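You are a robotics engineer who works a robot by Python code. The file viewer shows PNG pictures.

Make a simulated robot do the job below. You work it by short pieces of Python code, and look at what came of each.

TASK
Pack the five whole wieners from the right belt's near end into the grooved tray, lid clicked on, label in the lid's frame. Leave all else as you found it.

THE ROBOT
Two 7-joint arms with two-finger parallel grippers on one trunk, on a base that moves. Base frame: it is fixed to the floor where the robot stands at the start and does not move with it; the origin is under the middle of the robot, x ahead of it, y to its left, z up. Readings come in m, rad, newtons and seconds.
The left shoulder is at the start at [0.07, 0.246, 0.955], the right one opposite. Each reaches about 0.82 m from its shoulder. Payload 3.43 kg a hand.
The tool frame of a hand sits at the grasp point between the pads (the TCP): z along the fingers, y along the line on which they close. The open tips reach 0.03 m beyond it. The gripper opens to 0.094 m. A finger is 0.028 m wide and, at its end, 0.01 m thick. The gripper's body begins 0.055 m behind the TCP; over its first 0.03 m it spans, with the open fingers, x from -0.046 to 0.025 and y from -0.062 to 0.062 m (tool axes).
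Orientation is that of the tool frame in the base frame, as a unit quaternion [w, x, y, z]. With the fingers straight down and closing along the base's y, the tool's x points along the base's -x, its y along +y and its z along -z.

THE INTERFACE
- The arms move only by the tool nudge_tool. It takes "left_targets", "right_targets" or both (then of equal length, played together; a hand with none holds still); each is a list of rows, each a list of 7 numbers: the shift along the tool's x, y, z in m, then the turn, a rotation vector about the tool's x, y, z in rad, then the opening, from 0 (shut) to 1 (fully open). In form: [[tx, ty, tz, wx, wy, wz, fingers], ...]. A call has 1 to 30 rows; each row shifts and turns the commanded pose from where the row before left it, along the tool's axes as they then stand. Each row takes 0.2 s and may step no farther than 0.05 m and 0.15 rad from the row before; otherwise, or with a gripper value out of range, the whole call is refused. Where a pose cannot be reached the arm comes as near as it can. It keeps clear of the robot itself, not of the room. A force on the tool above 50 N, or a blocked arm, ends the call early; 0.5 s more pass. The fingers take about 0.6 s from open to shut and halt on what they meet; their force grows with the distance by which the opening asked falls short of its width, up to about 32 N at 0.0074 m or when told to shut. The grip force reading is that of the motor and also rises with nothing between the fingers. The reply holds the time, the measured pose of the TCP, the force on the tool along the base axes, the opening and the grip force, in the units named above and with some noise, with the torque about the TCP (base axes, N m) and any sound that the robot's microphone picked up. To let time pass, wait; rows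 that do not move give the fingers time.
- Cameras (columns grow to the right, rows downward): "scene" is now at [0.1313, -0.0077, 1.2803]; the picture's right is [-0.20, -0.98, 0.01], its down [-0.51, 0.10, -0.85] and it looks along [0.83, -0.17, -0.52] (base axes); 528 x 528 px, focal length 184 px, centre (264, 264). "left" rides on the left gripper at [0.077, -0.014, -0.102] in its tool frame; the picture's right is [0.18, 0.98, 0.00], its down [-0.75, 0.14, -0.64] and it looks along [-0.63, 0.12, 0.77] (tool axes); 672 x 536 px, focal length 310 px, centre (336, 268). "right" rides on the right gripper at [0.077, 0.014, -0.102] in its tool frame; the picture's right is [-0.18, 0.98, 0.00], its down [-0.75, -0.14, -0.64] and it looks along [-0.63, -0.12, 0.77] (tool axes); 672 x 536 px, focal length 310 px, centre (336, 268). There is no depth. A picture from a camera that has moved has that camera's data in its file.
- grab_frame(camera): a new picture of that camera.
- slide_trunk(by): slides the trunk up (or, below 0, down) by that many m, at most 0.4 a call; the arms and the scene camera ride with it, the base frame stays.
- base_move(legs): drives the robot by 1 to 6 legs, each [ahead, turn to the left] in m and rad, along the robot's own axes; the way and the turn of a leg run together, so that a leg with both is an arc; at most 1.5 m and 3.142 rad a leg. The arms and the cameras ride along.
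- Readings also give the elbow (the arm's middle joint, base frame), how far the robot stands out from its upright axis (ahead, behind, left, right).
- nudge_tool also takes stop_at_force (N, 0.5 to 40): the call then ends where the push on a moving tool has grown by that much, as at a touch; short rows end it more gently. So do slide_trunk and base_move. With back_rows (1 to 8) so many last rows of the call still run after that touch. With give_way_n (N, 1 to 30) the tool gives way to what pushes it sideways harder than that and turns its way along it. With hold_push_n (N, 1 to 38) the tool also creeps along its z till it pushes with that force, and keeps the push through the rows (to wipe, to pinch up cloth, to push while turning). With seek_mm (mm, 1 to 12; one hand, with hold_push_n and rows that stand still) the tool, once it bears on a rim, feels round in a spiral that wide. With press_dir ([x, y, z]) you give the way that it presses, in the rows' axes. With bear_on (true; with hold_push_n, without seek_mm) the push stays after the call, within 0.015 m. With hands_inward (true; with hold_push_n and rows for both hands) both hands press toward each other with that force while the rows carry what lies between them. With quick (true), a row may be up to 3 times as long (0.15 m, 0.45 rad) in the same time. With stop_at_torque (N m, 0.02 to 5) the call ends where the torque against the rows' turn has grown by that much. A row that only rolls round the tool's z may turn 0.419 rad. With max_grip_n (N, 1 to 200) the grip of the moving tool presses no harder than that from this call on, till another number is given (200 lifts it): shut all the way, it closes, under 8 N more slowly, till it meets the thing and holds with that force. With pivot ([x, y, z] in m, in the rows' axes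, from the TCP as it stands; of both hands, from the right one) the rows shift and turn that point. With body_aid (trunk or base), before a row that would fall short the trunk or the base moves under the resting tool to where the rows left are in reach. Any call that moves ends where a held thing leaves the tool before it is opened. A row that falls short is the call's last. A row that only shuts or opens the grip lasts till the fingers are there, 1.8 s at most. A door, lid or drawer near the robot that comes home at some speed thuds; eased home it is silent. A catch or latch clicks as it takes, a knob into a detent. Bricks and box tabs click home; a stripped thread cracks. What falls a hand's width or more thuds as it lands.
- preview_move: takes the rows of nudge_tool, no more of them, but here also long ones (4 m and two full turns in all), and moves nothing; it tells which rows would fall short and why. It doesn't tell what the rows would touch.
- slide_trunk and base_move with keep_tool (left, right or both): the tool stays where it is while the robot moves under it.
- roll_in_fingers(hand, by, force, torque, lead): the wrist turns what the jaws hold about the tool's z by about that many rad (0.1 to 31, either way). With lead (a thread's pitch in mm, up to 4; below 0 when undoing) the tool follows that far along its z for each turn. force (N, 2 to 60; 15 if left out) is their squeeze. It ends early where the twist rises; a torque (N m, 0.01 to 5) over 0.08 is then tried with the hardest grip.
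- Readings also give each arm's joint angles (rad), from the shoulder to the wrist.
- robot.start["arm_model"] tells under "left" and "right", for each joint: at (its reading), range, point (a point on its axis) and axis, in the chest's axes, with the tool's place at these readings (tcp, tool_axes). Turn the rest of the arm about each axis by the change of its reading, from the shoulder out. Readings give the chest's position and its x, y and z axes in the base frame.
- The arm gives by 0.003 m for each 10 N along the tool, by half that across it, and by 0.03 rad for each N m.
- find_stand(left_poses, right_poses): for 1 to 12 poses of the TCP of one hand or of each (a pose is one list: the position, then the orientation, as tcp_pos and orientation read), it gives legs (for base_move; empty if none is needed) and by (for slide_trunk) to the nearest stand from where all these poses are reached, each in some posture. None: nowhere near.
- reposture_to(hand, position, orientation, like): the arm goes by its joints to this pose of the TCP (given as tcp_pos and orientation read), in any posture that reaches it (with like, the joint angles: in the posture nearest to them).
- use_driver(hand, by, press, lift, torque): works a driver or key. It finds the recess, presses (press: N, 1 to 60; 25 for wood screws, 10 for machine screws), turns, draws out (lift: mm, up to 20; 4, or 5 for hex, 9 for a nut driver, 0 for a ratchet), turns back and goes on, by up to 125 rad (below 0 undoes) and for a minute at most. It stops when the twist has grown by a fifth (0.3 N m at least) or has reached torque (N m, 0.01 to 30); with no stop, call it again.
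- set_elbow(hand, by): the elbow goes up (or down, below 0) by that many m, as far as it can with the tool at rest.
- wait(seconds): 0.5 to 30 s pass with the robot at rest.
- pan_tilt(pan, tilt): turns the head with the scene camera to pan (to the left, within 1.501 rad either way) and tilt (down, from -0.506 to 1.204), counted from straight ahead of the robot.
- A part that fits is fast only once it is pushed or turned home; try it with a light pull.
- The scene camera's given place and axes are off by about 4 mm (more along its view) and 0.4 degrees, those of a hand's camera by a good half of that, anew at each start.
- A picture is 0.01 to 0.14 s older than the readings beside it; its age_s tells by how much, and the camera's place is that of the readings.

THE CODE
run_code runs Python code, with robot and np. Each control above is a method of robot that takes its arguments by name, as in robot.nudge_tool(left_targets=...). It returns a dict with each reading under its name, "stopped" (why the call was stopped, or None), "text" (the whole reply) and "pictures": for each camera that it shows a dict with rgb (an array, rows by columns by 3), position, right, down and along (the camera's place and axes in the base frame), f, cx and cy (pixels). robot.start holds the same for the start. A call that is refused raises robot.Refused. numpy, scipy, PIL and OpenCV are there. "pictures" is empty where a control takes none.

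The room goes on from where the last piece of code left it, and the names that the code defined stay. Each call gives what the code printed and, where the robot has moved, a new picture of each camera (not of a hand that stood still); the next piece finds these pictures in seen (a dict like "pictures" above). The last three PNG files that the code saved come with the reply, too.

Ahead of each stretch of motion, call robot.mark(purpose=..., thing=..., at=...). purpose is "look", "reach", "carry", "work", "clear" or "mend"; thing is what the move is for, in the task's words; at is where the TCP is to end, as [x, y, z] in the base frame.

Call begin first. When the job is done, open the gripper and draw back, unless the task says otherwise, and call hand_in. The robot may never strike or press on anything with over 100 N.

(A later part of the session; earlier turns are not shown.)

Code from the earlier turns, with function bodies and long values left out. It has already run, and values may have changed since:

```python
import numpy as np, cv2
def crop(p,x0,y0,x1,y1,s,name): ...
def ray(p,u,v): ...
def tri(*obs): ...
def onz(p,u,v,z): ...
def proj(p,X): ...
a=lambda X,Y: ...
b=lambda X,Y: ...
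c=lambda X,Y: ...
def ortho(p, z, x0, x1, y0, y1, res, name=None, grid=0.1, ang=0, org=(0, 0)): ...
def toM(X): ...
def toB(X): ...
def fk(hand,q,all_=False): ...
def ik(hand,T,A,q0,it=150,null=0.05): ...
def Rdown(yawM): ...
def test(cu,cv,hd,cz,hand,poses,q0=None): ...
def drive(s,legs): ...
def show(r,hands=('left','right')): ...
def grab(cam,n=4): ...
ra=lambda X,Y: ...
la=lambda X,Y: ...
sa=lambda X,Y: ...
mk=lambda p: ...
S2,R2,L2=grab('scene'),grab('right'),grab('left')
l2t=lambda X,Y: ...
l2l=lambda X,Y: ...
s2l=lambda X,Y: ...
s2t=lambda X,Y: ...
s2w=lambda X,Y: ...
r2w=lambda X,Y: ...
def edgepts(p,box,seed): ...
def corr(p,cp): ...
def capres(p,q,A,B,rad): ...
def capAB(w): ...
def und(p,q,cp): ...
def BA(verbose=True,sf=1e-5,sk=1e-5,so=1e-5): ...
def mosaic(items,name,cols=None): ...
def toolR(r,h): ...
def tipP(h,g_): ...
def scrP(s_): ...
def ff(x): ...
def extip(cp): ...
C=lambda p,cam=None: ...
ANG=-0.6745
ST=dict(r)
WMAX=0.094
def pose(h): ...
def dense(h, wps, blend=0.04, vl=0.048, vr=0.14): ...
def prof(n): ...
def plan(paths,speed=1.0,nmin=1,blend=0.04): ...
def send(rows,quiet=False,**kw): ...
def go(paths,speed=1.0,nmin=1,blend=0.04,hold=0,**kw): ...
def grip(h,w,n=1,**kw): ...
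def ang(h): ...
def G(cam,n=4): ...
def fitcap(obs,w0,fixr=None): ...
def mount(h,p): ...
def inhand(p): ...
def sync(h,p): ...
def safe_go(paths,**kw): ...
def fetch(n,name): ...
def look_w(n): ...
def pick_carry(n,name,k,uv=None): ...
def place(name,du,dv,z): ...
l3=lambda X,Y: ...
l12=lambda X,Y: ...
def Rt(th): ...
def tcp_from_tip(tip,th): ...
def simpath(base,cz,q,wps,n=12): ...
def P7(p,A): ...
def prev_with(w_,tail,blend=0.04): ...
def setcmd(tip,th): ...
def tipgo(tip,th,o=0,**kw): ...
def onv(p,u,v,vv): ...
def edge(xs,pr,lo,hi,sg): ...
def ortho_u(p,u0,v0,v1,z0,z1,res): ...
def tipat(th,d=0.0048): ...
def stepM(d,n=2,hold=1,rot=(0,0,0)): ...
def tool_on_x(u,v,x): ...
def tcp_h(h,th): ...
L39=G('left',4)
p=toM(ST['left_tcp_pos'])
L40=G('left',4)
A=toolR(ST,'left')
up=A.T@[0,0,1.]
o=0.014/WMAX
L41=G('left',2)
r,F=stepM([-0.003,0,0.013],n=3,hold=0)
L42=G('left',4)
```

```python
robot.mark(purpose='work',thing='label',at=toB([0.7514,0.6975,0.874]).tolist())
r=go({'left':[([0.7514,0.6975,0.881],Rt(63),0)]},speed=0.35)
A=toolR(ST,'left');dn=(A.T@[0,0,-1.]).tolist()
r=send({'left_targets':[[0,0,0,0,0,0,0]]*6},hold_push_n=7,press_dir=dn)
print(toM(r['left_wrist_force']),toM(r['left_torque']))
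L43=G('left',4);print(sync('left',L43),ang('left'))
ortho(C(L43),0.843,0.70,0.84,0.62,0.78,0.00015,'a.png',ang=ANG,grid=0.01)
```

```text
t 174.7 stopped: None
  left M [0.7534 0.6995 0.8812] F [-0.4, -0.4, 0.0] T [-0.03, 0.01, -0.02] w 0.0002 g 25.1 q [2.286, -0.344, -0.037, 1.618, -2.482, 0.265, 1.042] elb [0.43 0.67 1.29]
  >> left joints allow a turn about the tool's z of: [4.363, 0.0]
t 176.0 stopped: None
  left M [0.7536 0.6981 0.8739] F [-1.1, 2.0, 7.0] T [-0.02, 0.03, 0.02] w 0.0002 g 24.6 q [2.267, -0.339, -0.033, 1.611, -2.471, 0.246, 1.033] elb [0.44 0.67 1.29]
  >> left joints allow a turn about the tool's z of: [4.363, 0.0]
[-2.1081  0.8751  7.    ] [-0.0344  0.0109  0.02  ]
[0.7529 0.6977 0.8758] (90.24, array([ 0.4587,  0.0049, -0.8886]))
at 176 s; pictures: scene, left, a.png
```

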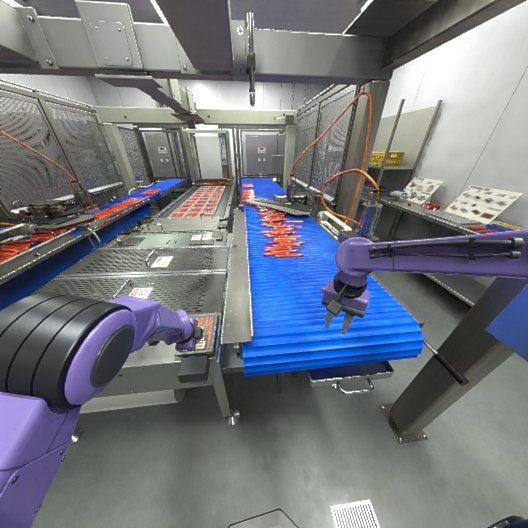

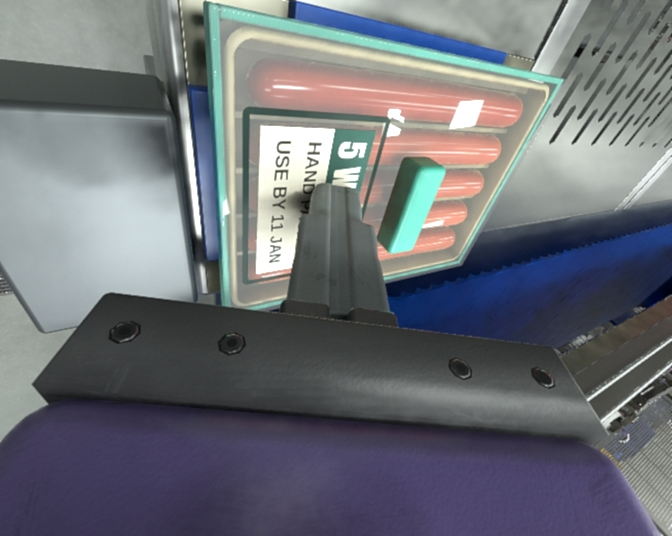

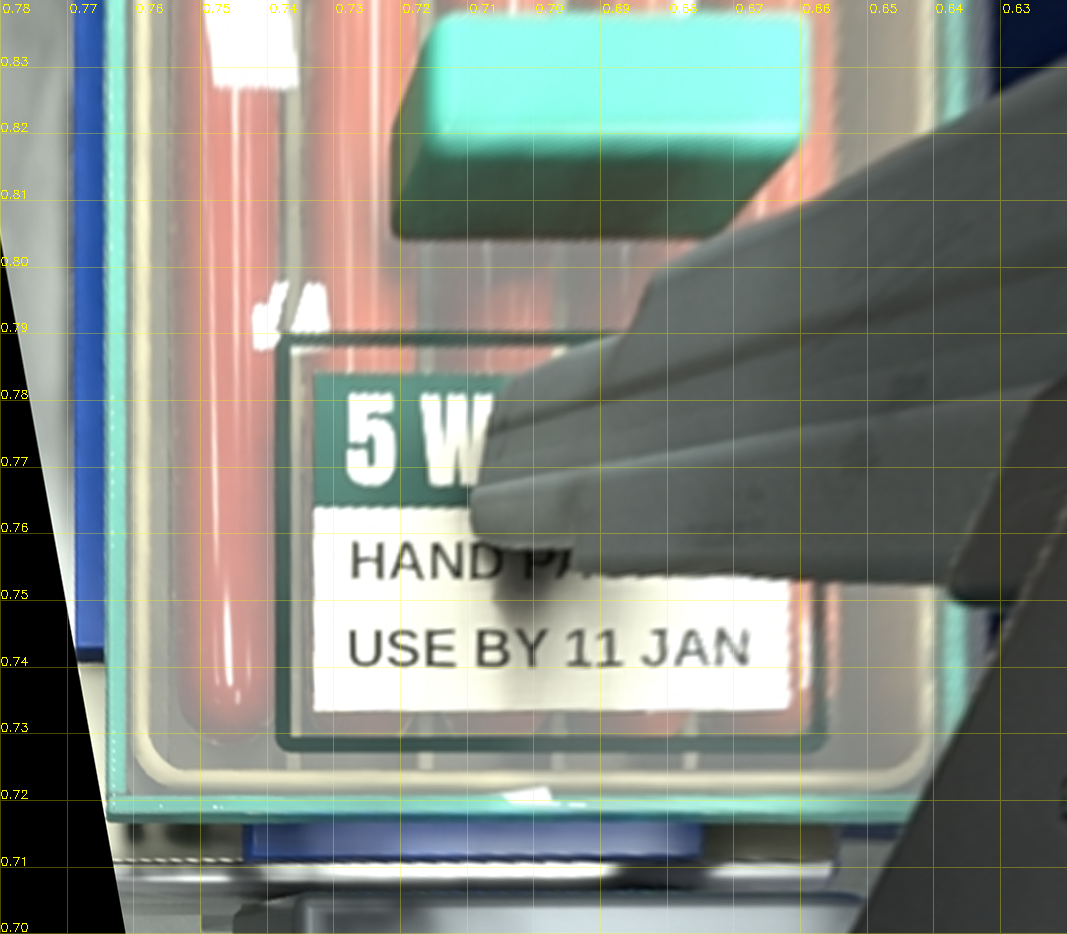

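```python
A=Rt(63);dn=(A.T@[0,0,-1.]).tolist()
def rubrows(segs,step=0.006):
    rows=[]
    for du,dv in segs:
        n=int(np.ceil(np.hypot(du,dv)/step));rows+=[[*(A.T@toB([du/n,dv/n,0])).tolist(),0,0,0,0]]*n
    return rows
r=send({'left_targets':rubrows([(-0.006,0)],0.003)},hold_push_n=6,press_dir=dn);print(toM(r['left_wrist_force']))
L44=G('left',4);print(sync('left',L44))
ortho(C(L44),0.843,0.70,0.84,0.62,0.78,0.00015,'a.png',ang=ANG,grid=0.01)
RUB=rubrows([(-0.0155,0),(0,0.023),(0.036,0),(0,-0.046),(-0.036,0)],0.007);print(len(RUB),robot.preview_move(left_targets=RUB)['text'])
```

```text
t 176.9 stopped: None
  left M [0.7519 0.6982 0.8742] F [5.2, -5.9, 8.0] T [-0.21, -0.19, 0.03] w 0.0002 g 24.7 q [2.279, -0.326, -0.017, 1.635, -2.459, 0.215, 1.026] elb [0.44 0.67 1.29]
  >> left joints allow a turn about the tool's z of: [4.363, -0.175]
[ 7.7459 -1.3606  8.    ]
[0.7513 0.6963 0.8749]
26 every row is in reach
at 177 s; pictures: scene, a.png
```

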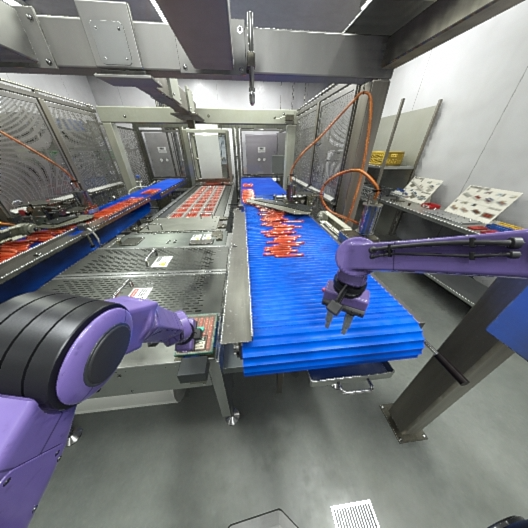

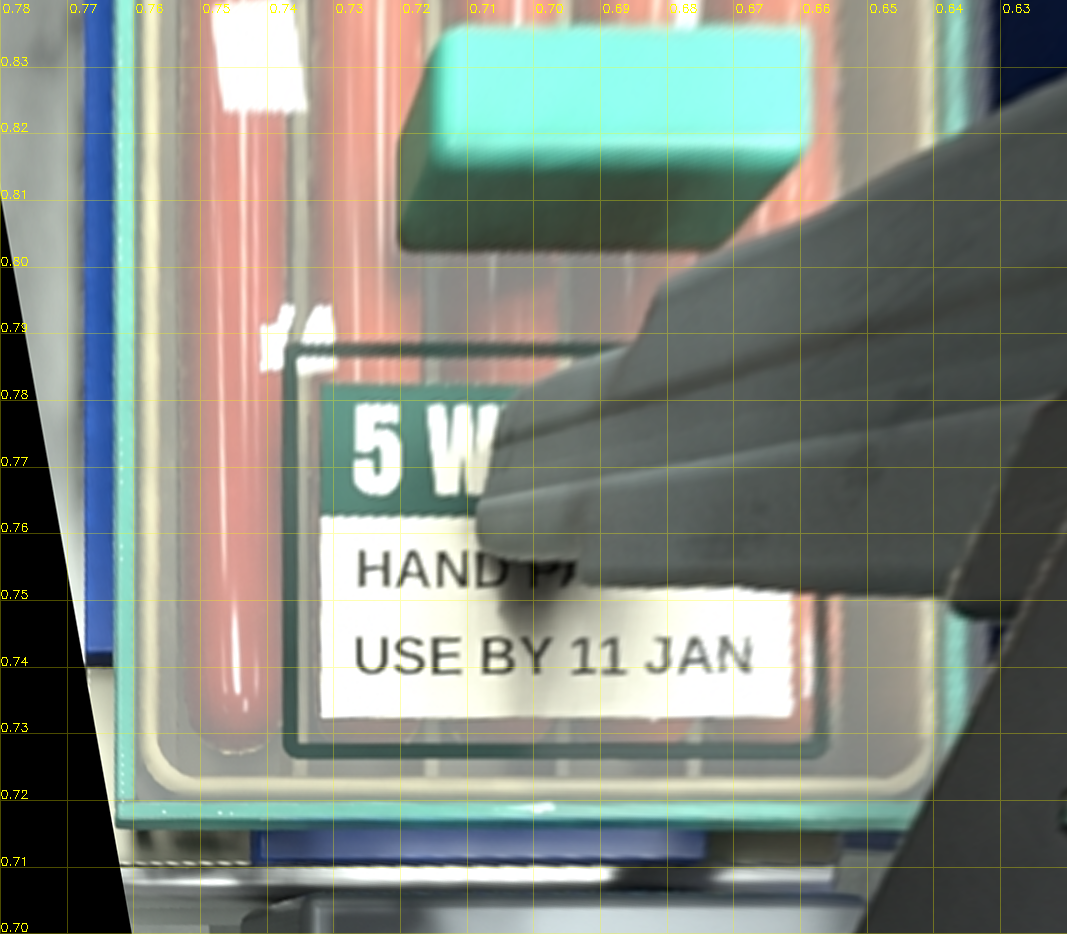

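```python
RUB=rubrows([(-0.0155,0),(0.001,0.025),(0.037,-0.001),(-0.001,-0.049),(-0.037,0.001)],0.0064);print(len(RUB))
pv=robot.preview_move(left_targets=RUB)['text'];print(pv)
if 'every row' in pv:
    r=send({'left_targets':RUB},hold_push_n=5,press_dir=dn);print(toM(r['left_wrist_force']))
    L45=G('left',4);print(sync('left',L45))
    ortho(C(L45),0.843,0.70,0.84,0.62,0.78,0.00015,'a.png',ang=ANG,grid=0.01)
```

```text
27
every row is in reach
t 180.8 stopped: stopped in row 18 (left hand): the arm was blocked (hand on something outside); the commanded pose is now the measured one
  left M [0.7692 0.7089 0.8746] F [-1.1, -1.4, 1.9] T [-0.05, 0.05, -0.02] w 0.0002 g 25.3 q [2.225, -0.353, -0.096, 1.538, -2.445, 0.314, 0.986] elb [0.45 0.67 1.28]
  >> left joints allow a turn about the tool's z of: [4.189, 0.0]
  >> stops so far: 1
  >> stopped in row 18 (left hand): the arm was blocked (hand on something outside); the commanded pose is now the measured one
[ 0.0152 -1.7804  1.9   ]
[0.7692 0.7075 0.8742]
at 181 s; pictures: scene, left, a.png
```

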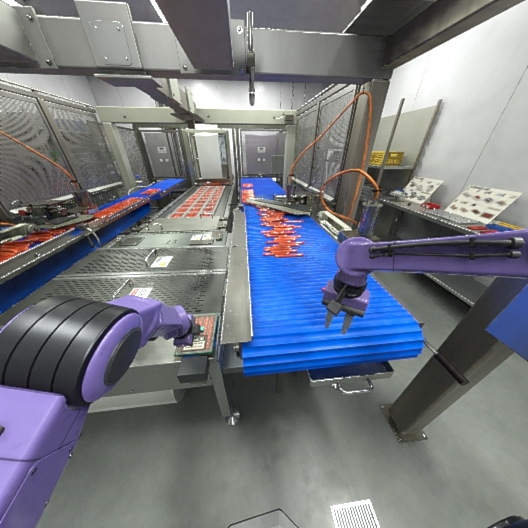

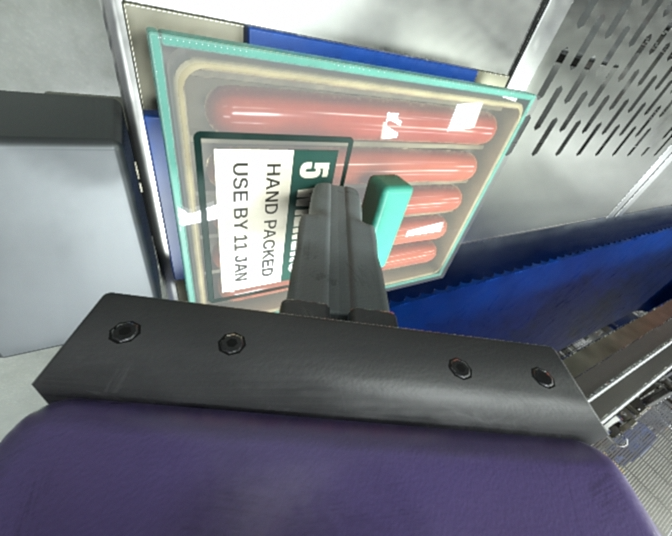

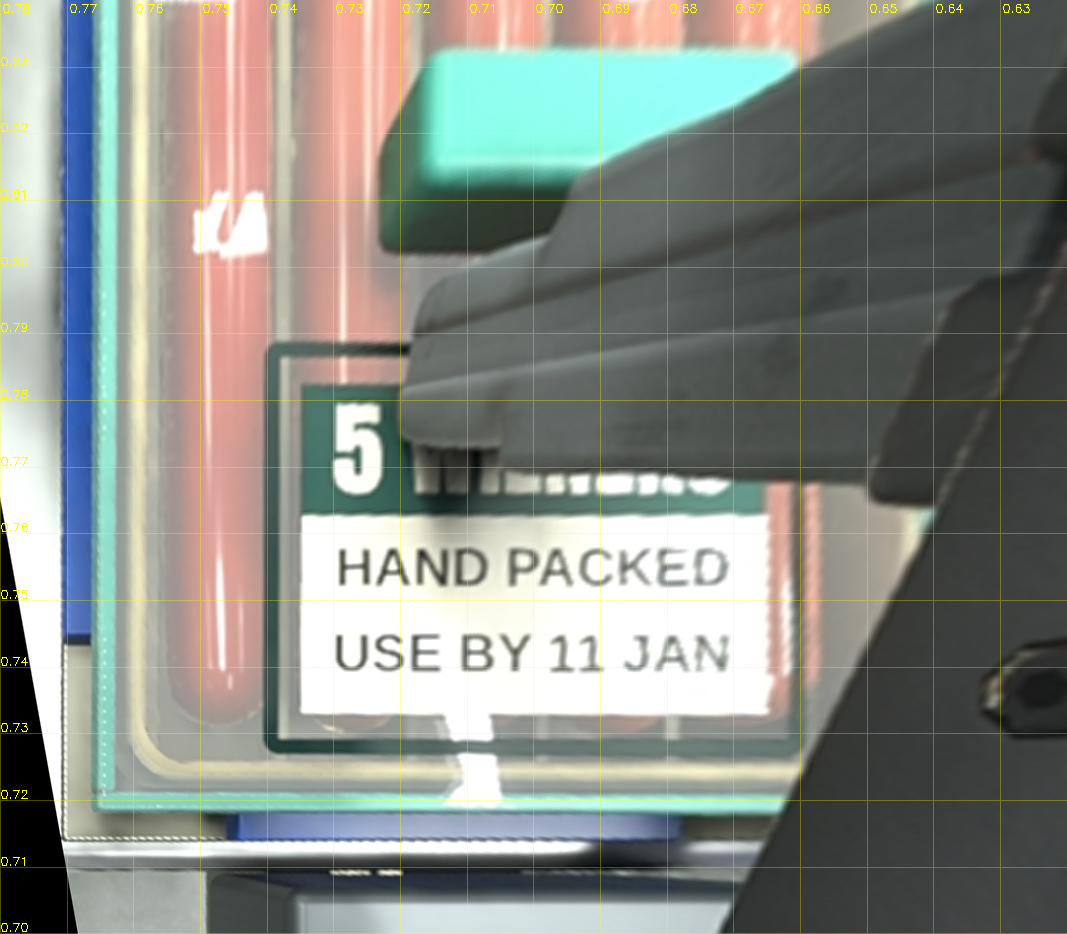

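```python
print(r['robot x, y, heading'],r['chest position'])
p=toM(ST['left_tcp_pos'])
robot.mark(purpose='work',thing='label',at=toB([0.735,0.677,0.874]).tolist())
w_=[(p+[0,0,0.006],Rt(63),0),([0.767,0.6775,0.880],Rt(63),0),([0.767,0.6775,0.877],Rt(63),0)]
n,pv=prev_with(w_,[([0.73,0.6775,0.874],Rt(63))],blend=0.003)[1:];print(pv)
if 'every row' in pv:
    r=go({'left':w_},speed=0.25,blend=0.003)
    if not r['stopped']:
        r=send({'left_targets':[[0,0,0,0,0,0,0]]*4+rubrows([(-0.036,0)],0.005)},hold_push_n=5,press_dir=dn);print(toM(r['left_wrist_force']))
    L46=G('left',4);print(sync('left',L46))
    ortho(C(L46),0.843,0.70,0.84,0.62,0.78,0.00015,'a.png',ang=ANG,grid=0.01)
```

```text
[0.4289, 0.2895, -0.583] [0.43, 0.2896, 1.1343]
every row is in reach
t 183.1 stopped: None
  left M [0.7669 0.6795 0.8772] F [-0.2, 0.4, 0.2] T [-0.02, 0.02, 0.01] w 0.0002 g 24.8 q [2.244, -0.361, -0.023, 1.539, -2.648, 0.286, 1.222] elb [0.44 0.67 1.28]
  >> left joints allow a turn about the tool's z of: [4.363, 0.0]
  >> stops so far: 1
t 186.1 stopped: None
  left M [0.7316 0.6807 0.8735] F [2.4, -2.3, 3.7] T [-0.06, -0.11, -0.02] w 0.0002 g 25.1 q [2.323, -0.328, 0.049, 1.703, -2.588, 0.161, 1.194] elb [0.43 0.67 1.3 ]
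  >> left joints allow a turn about the tool's z of: [4.363, 0.0]
  >> stops so far: 1
[ 3.3108 -0.2975  3.7   ]
[0.7326 0.6798 0.8753]
at 186 s; pictures: scene, left, a.png
```

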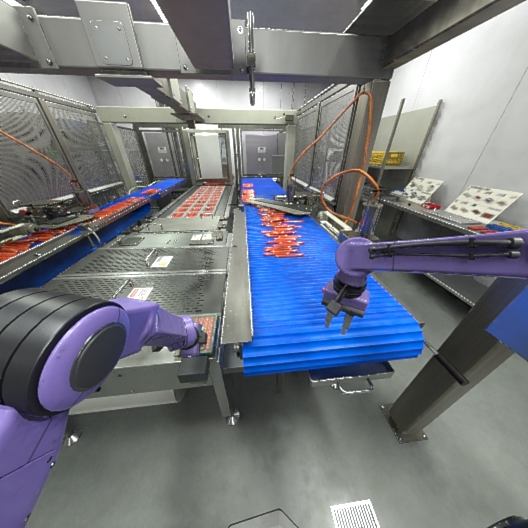

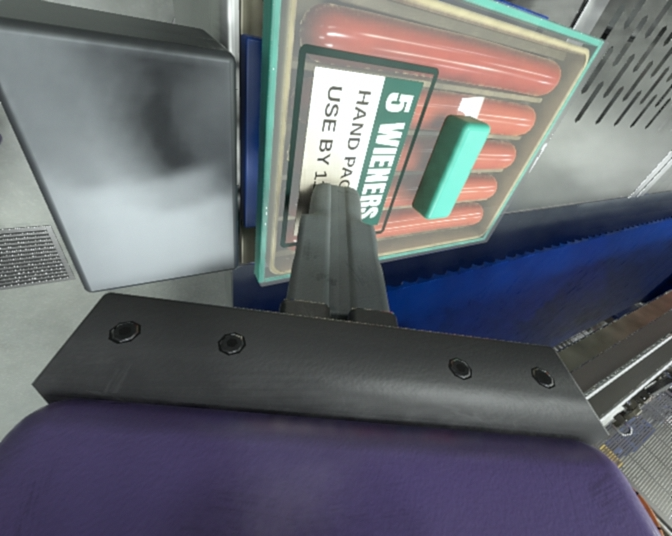

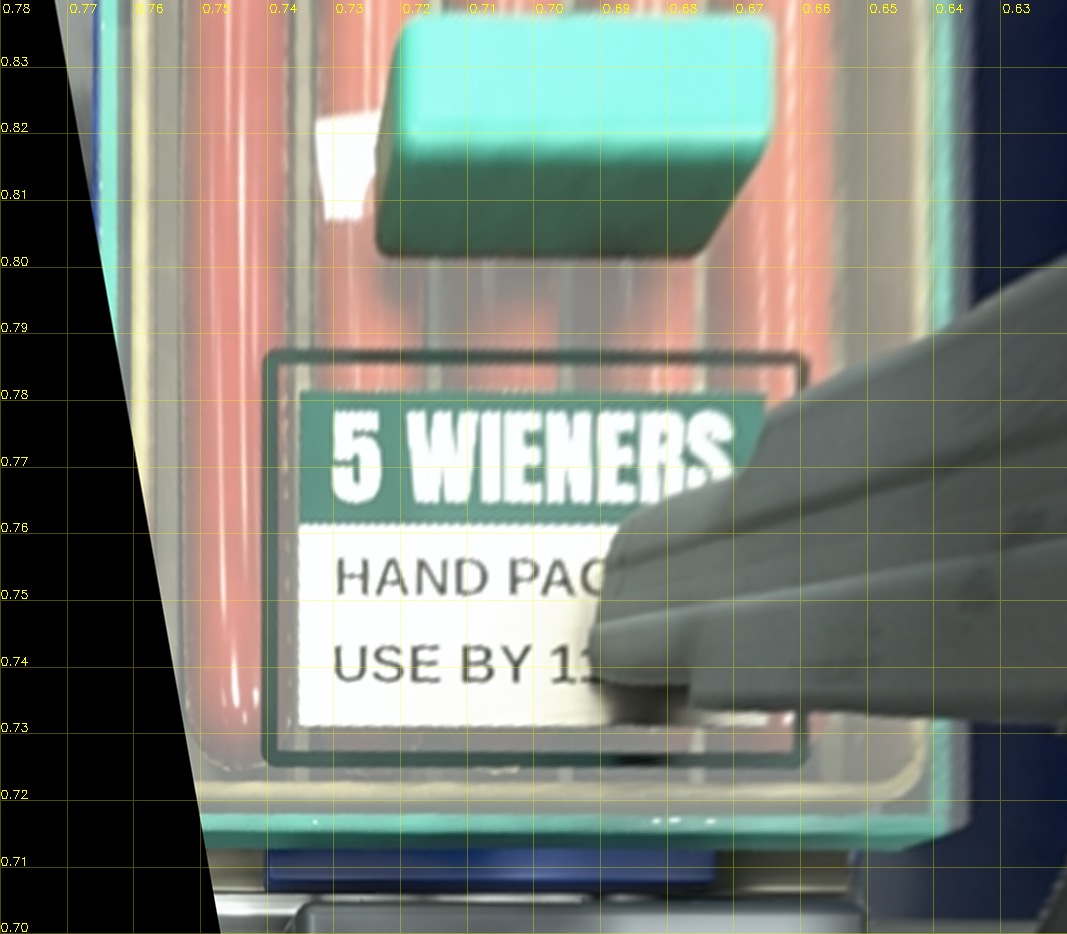

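```python
p=toM(ST['left_tcp_pos'])
robot.mark(purpose='clear',thing='packed tray',at=toB([0.635,0.715,0.965]).tolist())
rows,tr=plan({'left':[(p+[-0.005,0,0.04],Rt(63),0),([0.635,0.715,0.965],Rt(60),0.094)]},speed=0.7,blend=0.015)
n=len(rows['left_targets']);rows['right_targets']=[[0,0,0,0,0,0,1.0]]*n
pv=robot.preview_move(**rows)['text'];print(pv)
if 'every row' in pv:
    r=send(rows)
    L47=G('left',6);S8=G('scene',8)
    crop(L47,330,0,672,260,3,'a.png');crop(S8,0,200,440,420,3,'b.png')
    ortho(C(L47),0.843,0.66,0.93,0.60,0.80,0.00025,'c.png',ang=ANG,grid=0.02)
```

```text
every row is in reach
t 188.3 stopped: None
  left M [0.6334 0.7164 0.9619] F [-0.4, 0.1, 0.8] T [-0.01, -0.02, -0.01] w 0.0934 g 0.1 q [2.787, -0.155, 0.134, 2.197, -2.555, 0.082, 1.07] elb [0.33 0.71 1.39]
  right M [0.6207 0.2625 1.0711] F [-0.1, 0.6, -0.2] T [0.04, -0.01, 0.02] w 0.0942 g 0.0 q [2.957, 0.466, 0.18, 1.983, -0.187, -1.304, 1.426] elb [0.34 0.14 1.39]
  >> left joints allow a turn about the tool's z of: [4.363, -1.222]
  >> right joints allow a turn about the tool's z of: [1.571, -5.236]
  >> stops so far: 1
at 188 s; pictures: scene, right, left, a.png, b.png, c.png
```

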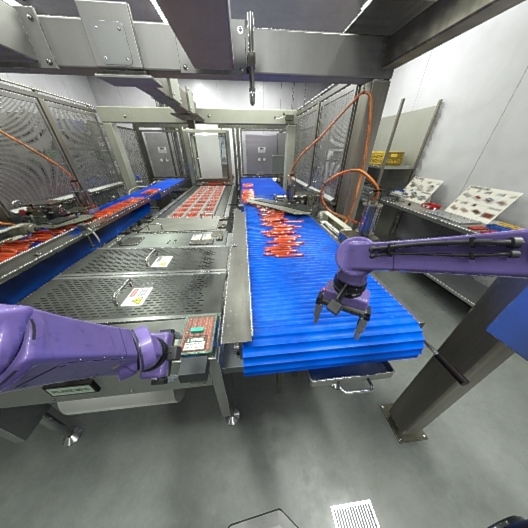

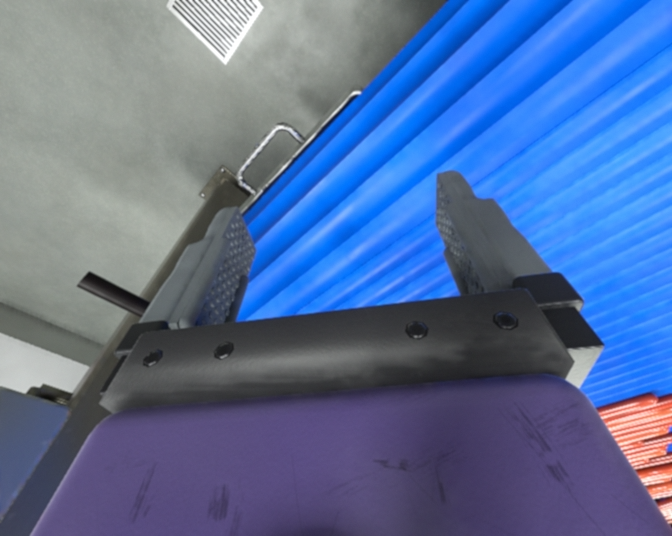

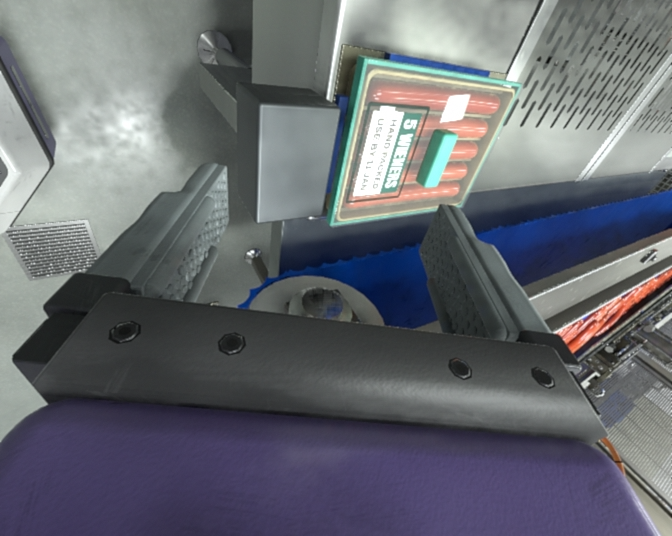

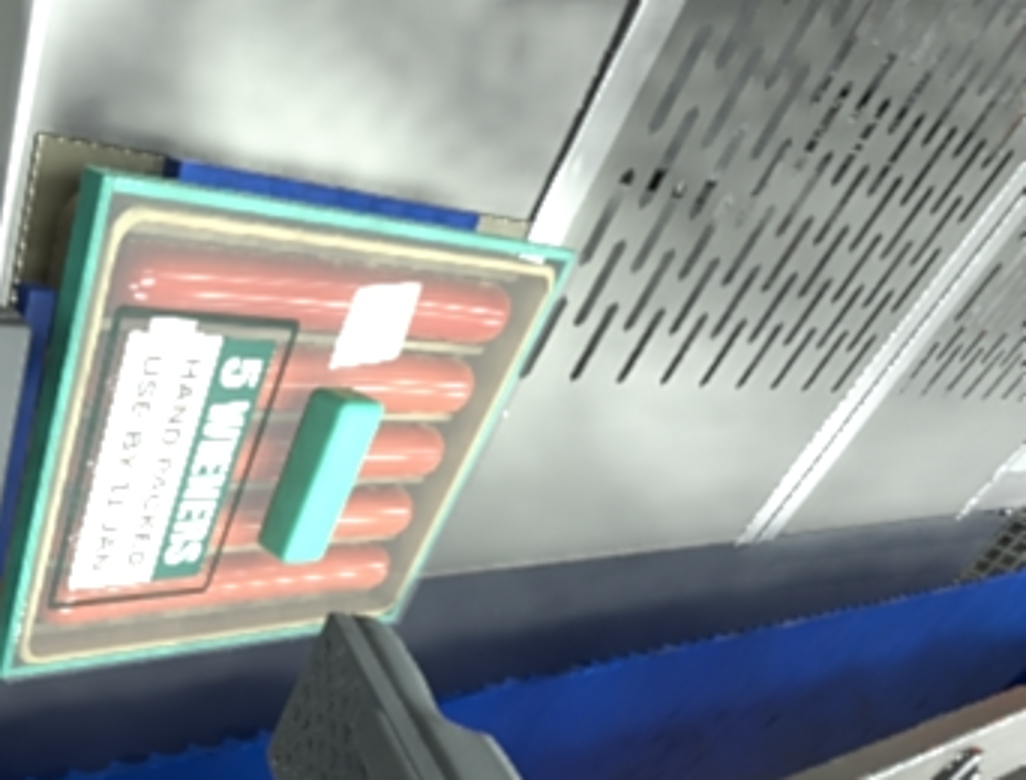

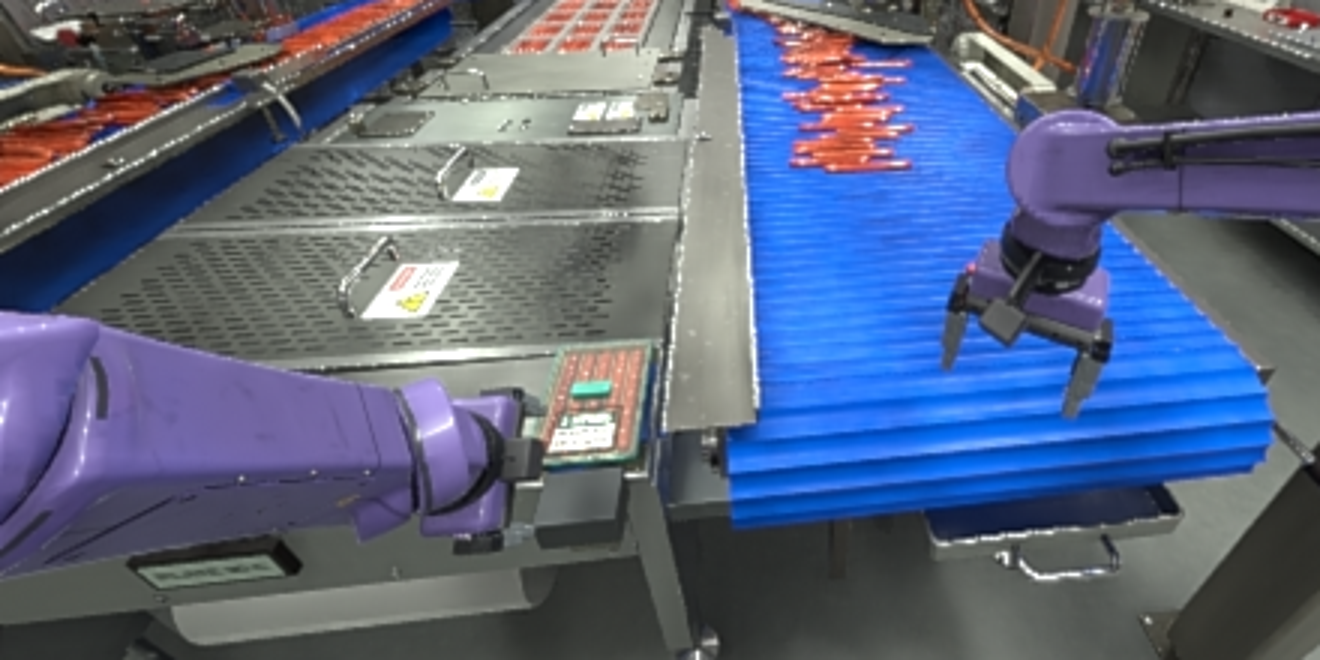

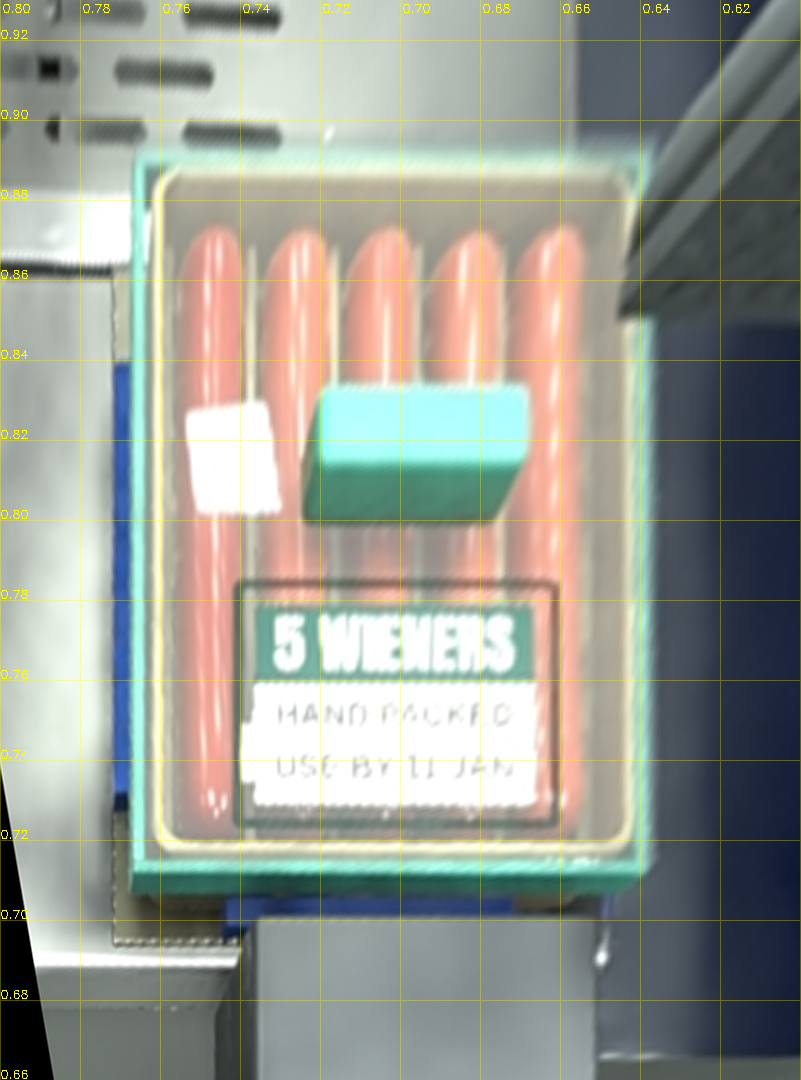

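```python
e=onz(C(S2),370+372/9,295+447/9,0.954);print(toM(e),proj(C(S8),e))
crop(S8,300,270,390,330,10,'a.png')
```

```text
[0.8745 0.1873 0.954 ] [322.4274 289.8228]
at 188 s; pictures: a.png
```

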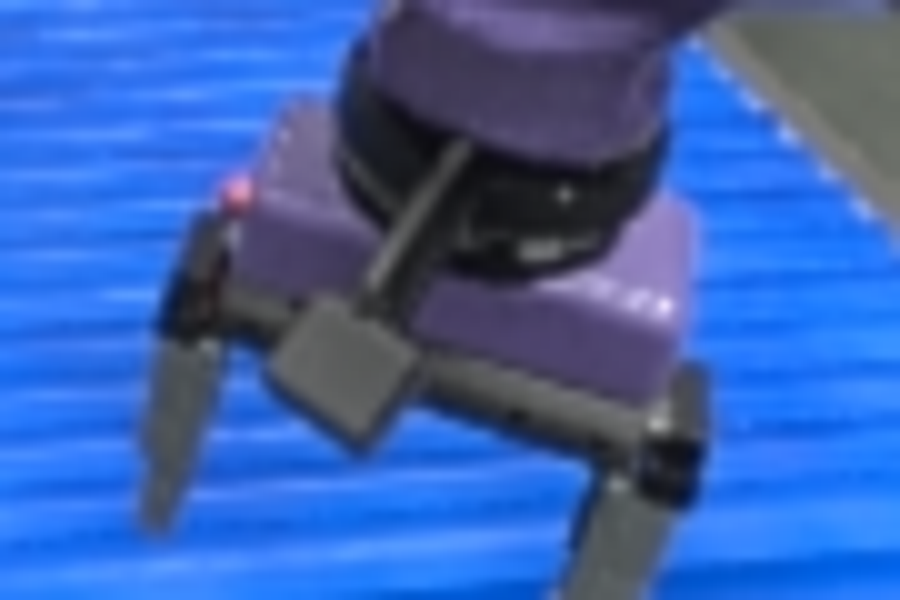

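Request:
hand_in()

```text
Handed in.
```

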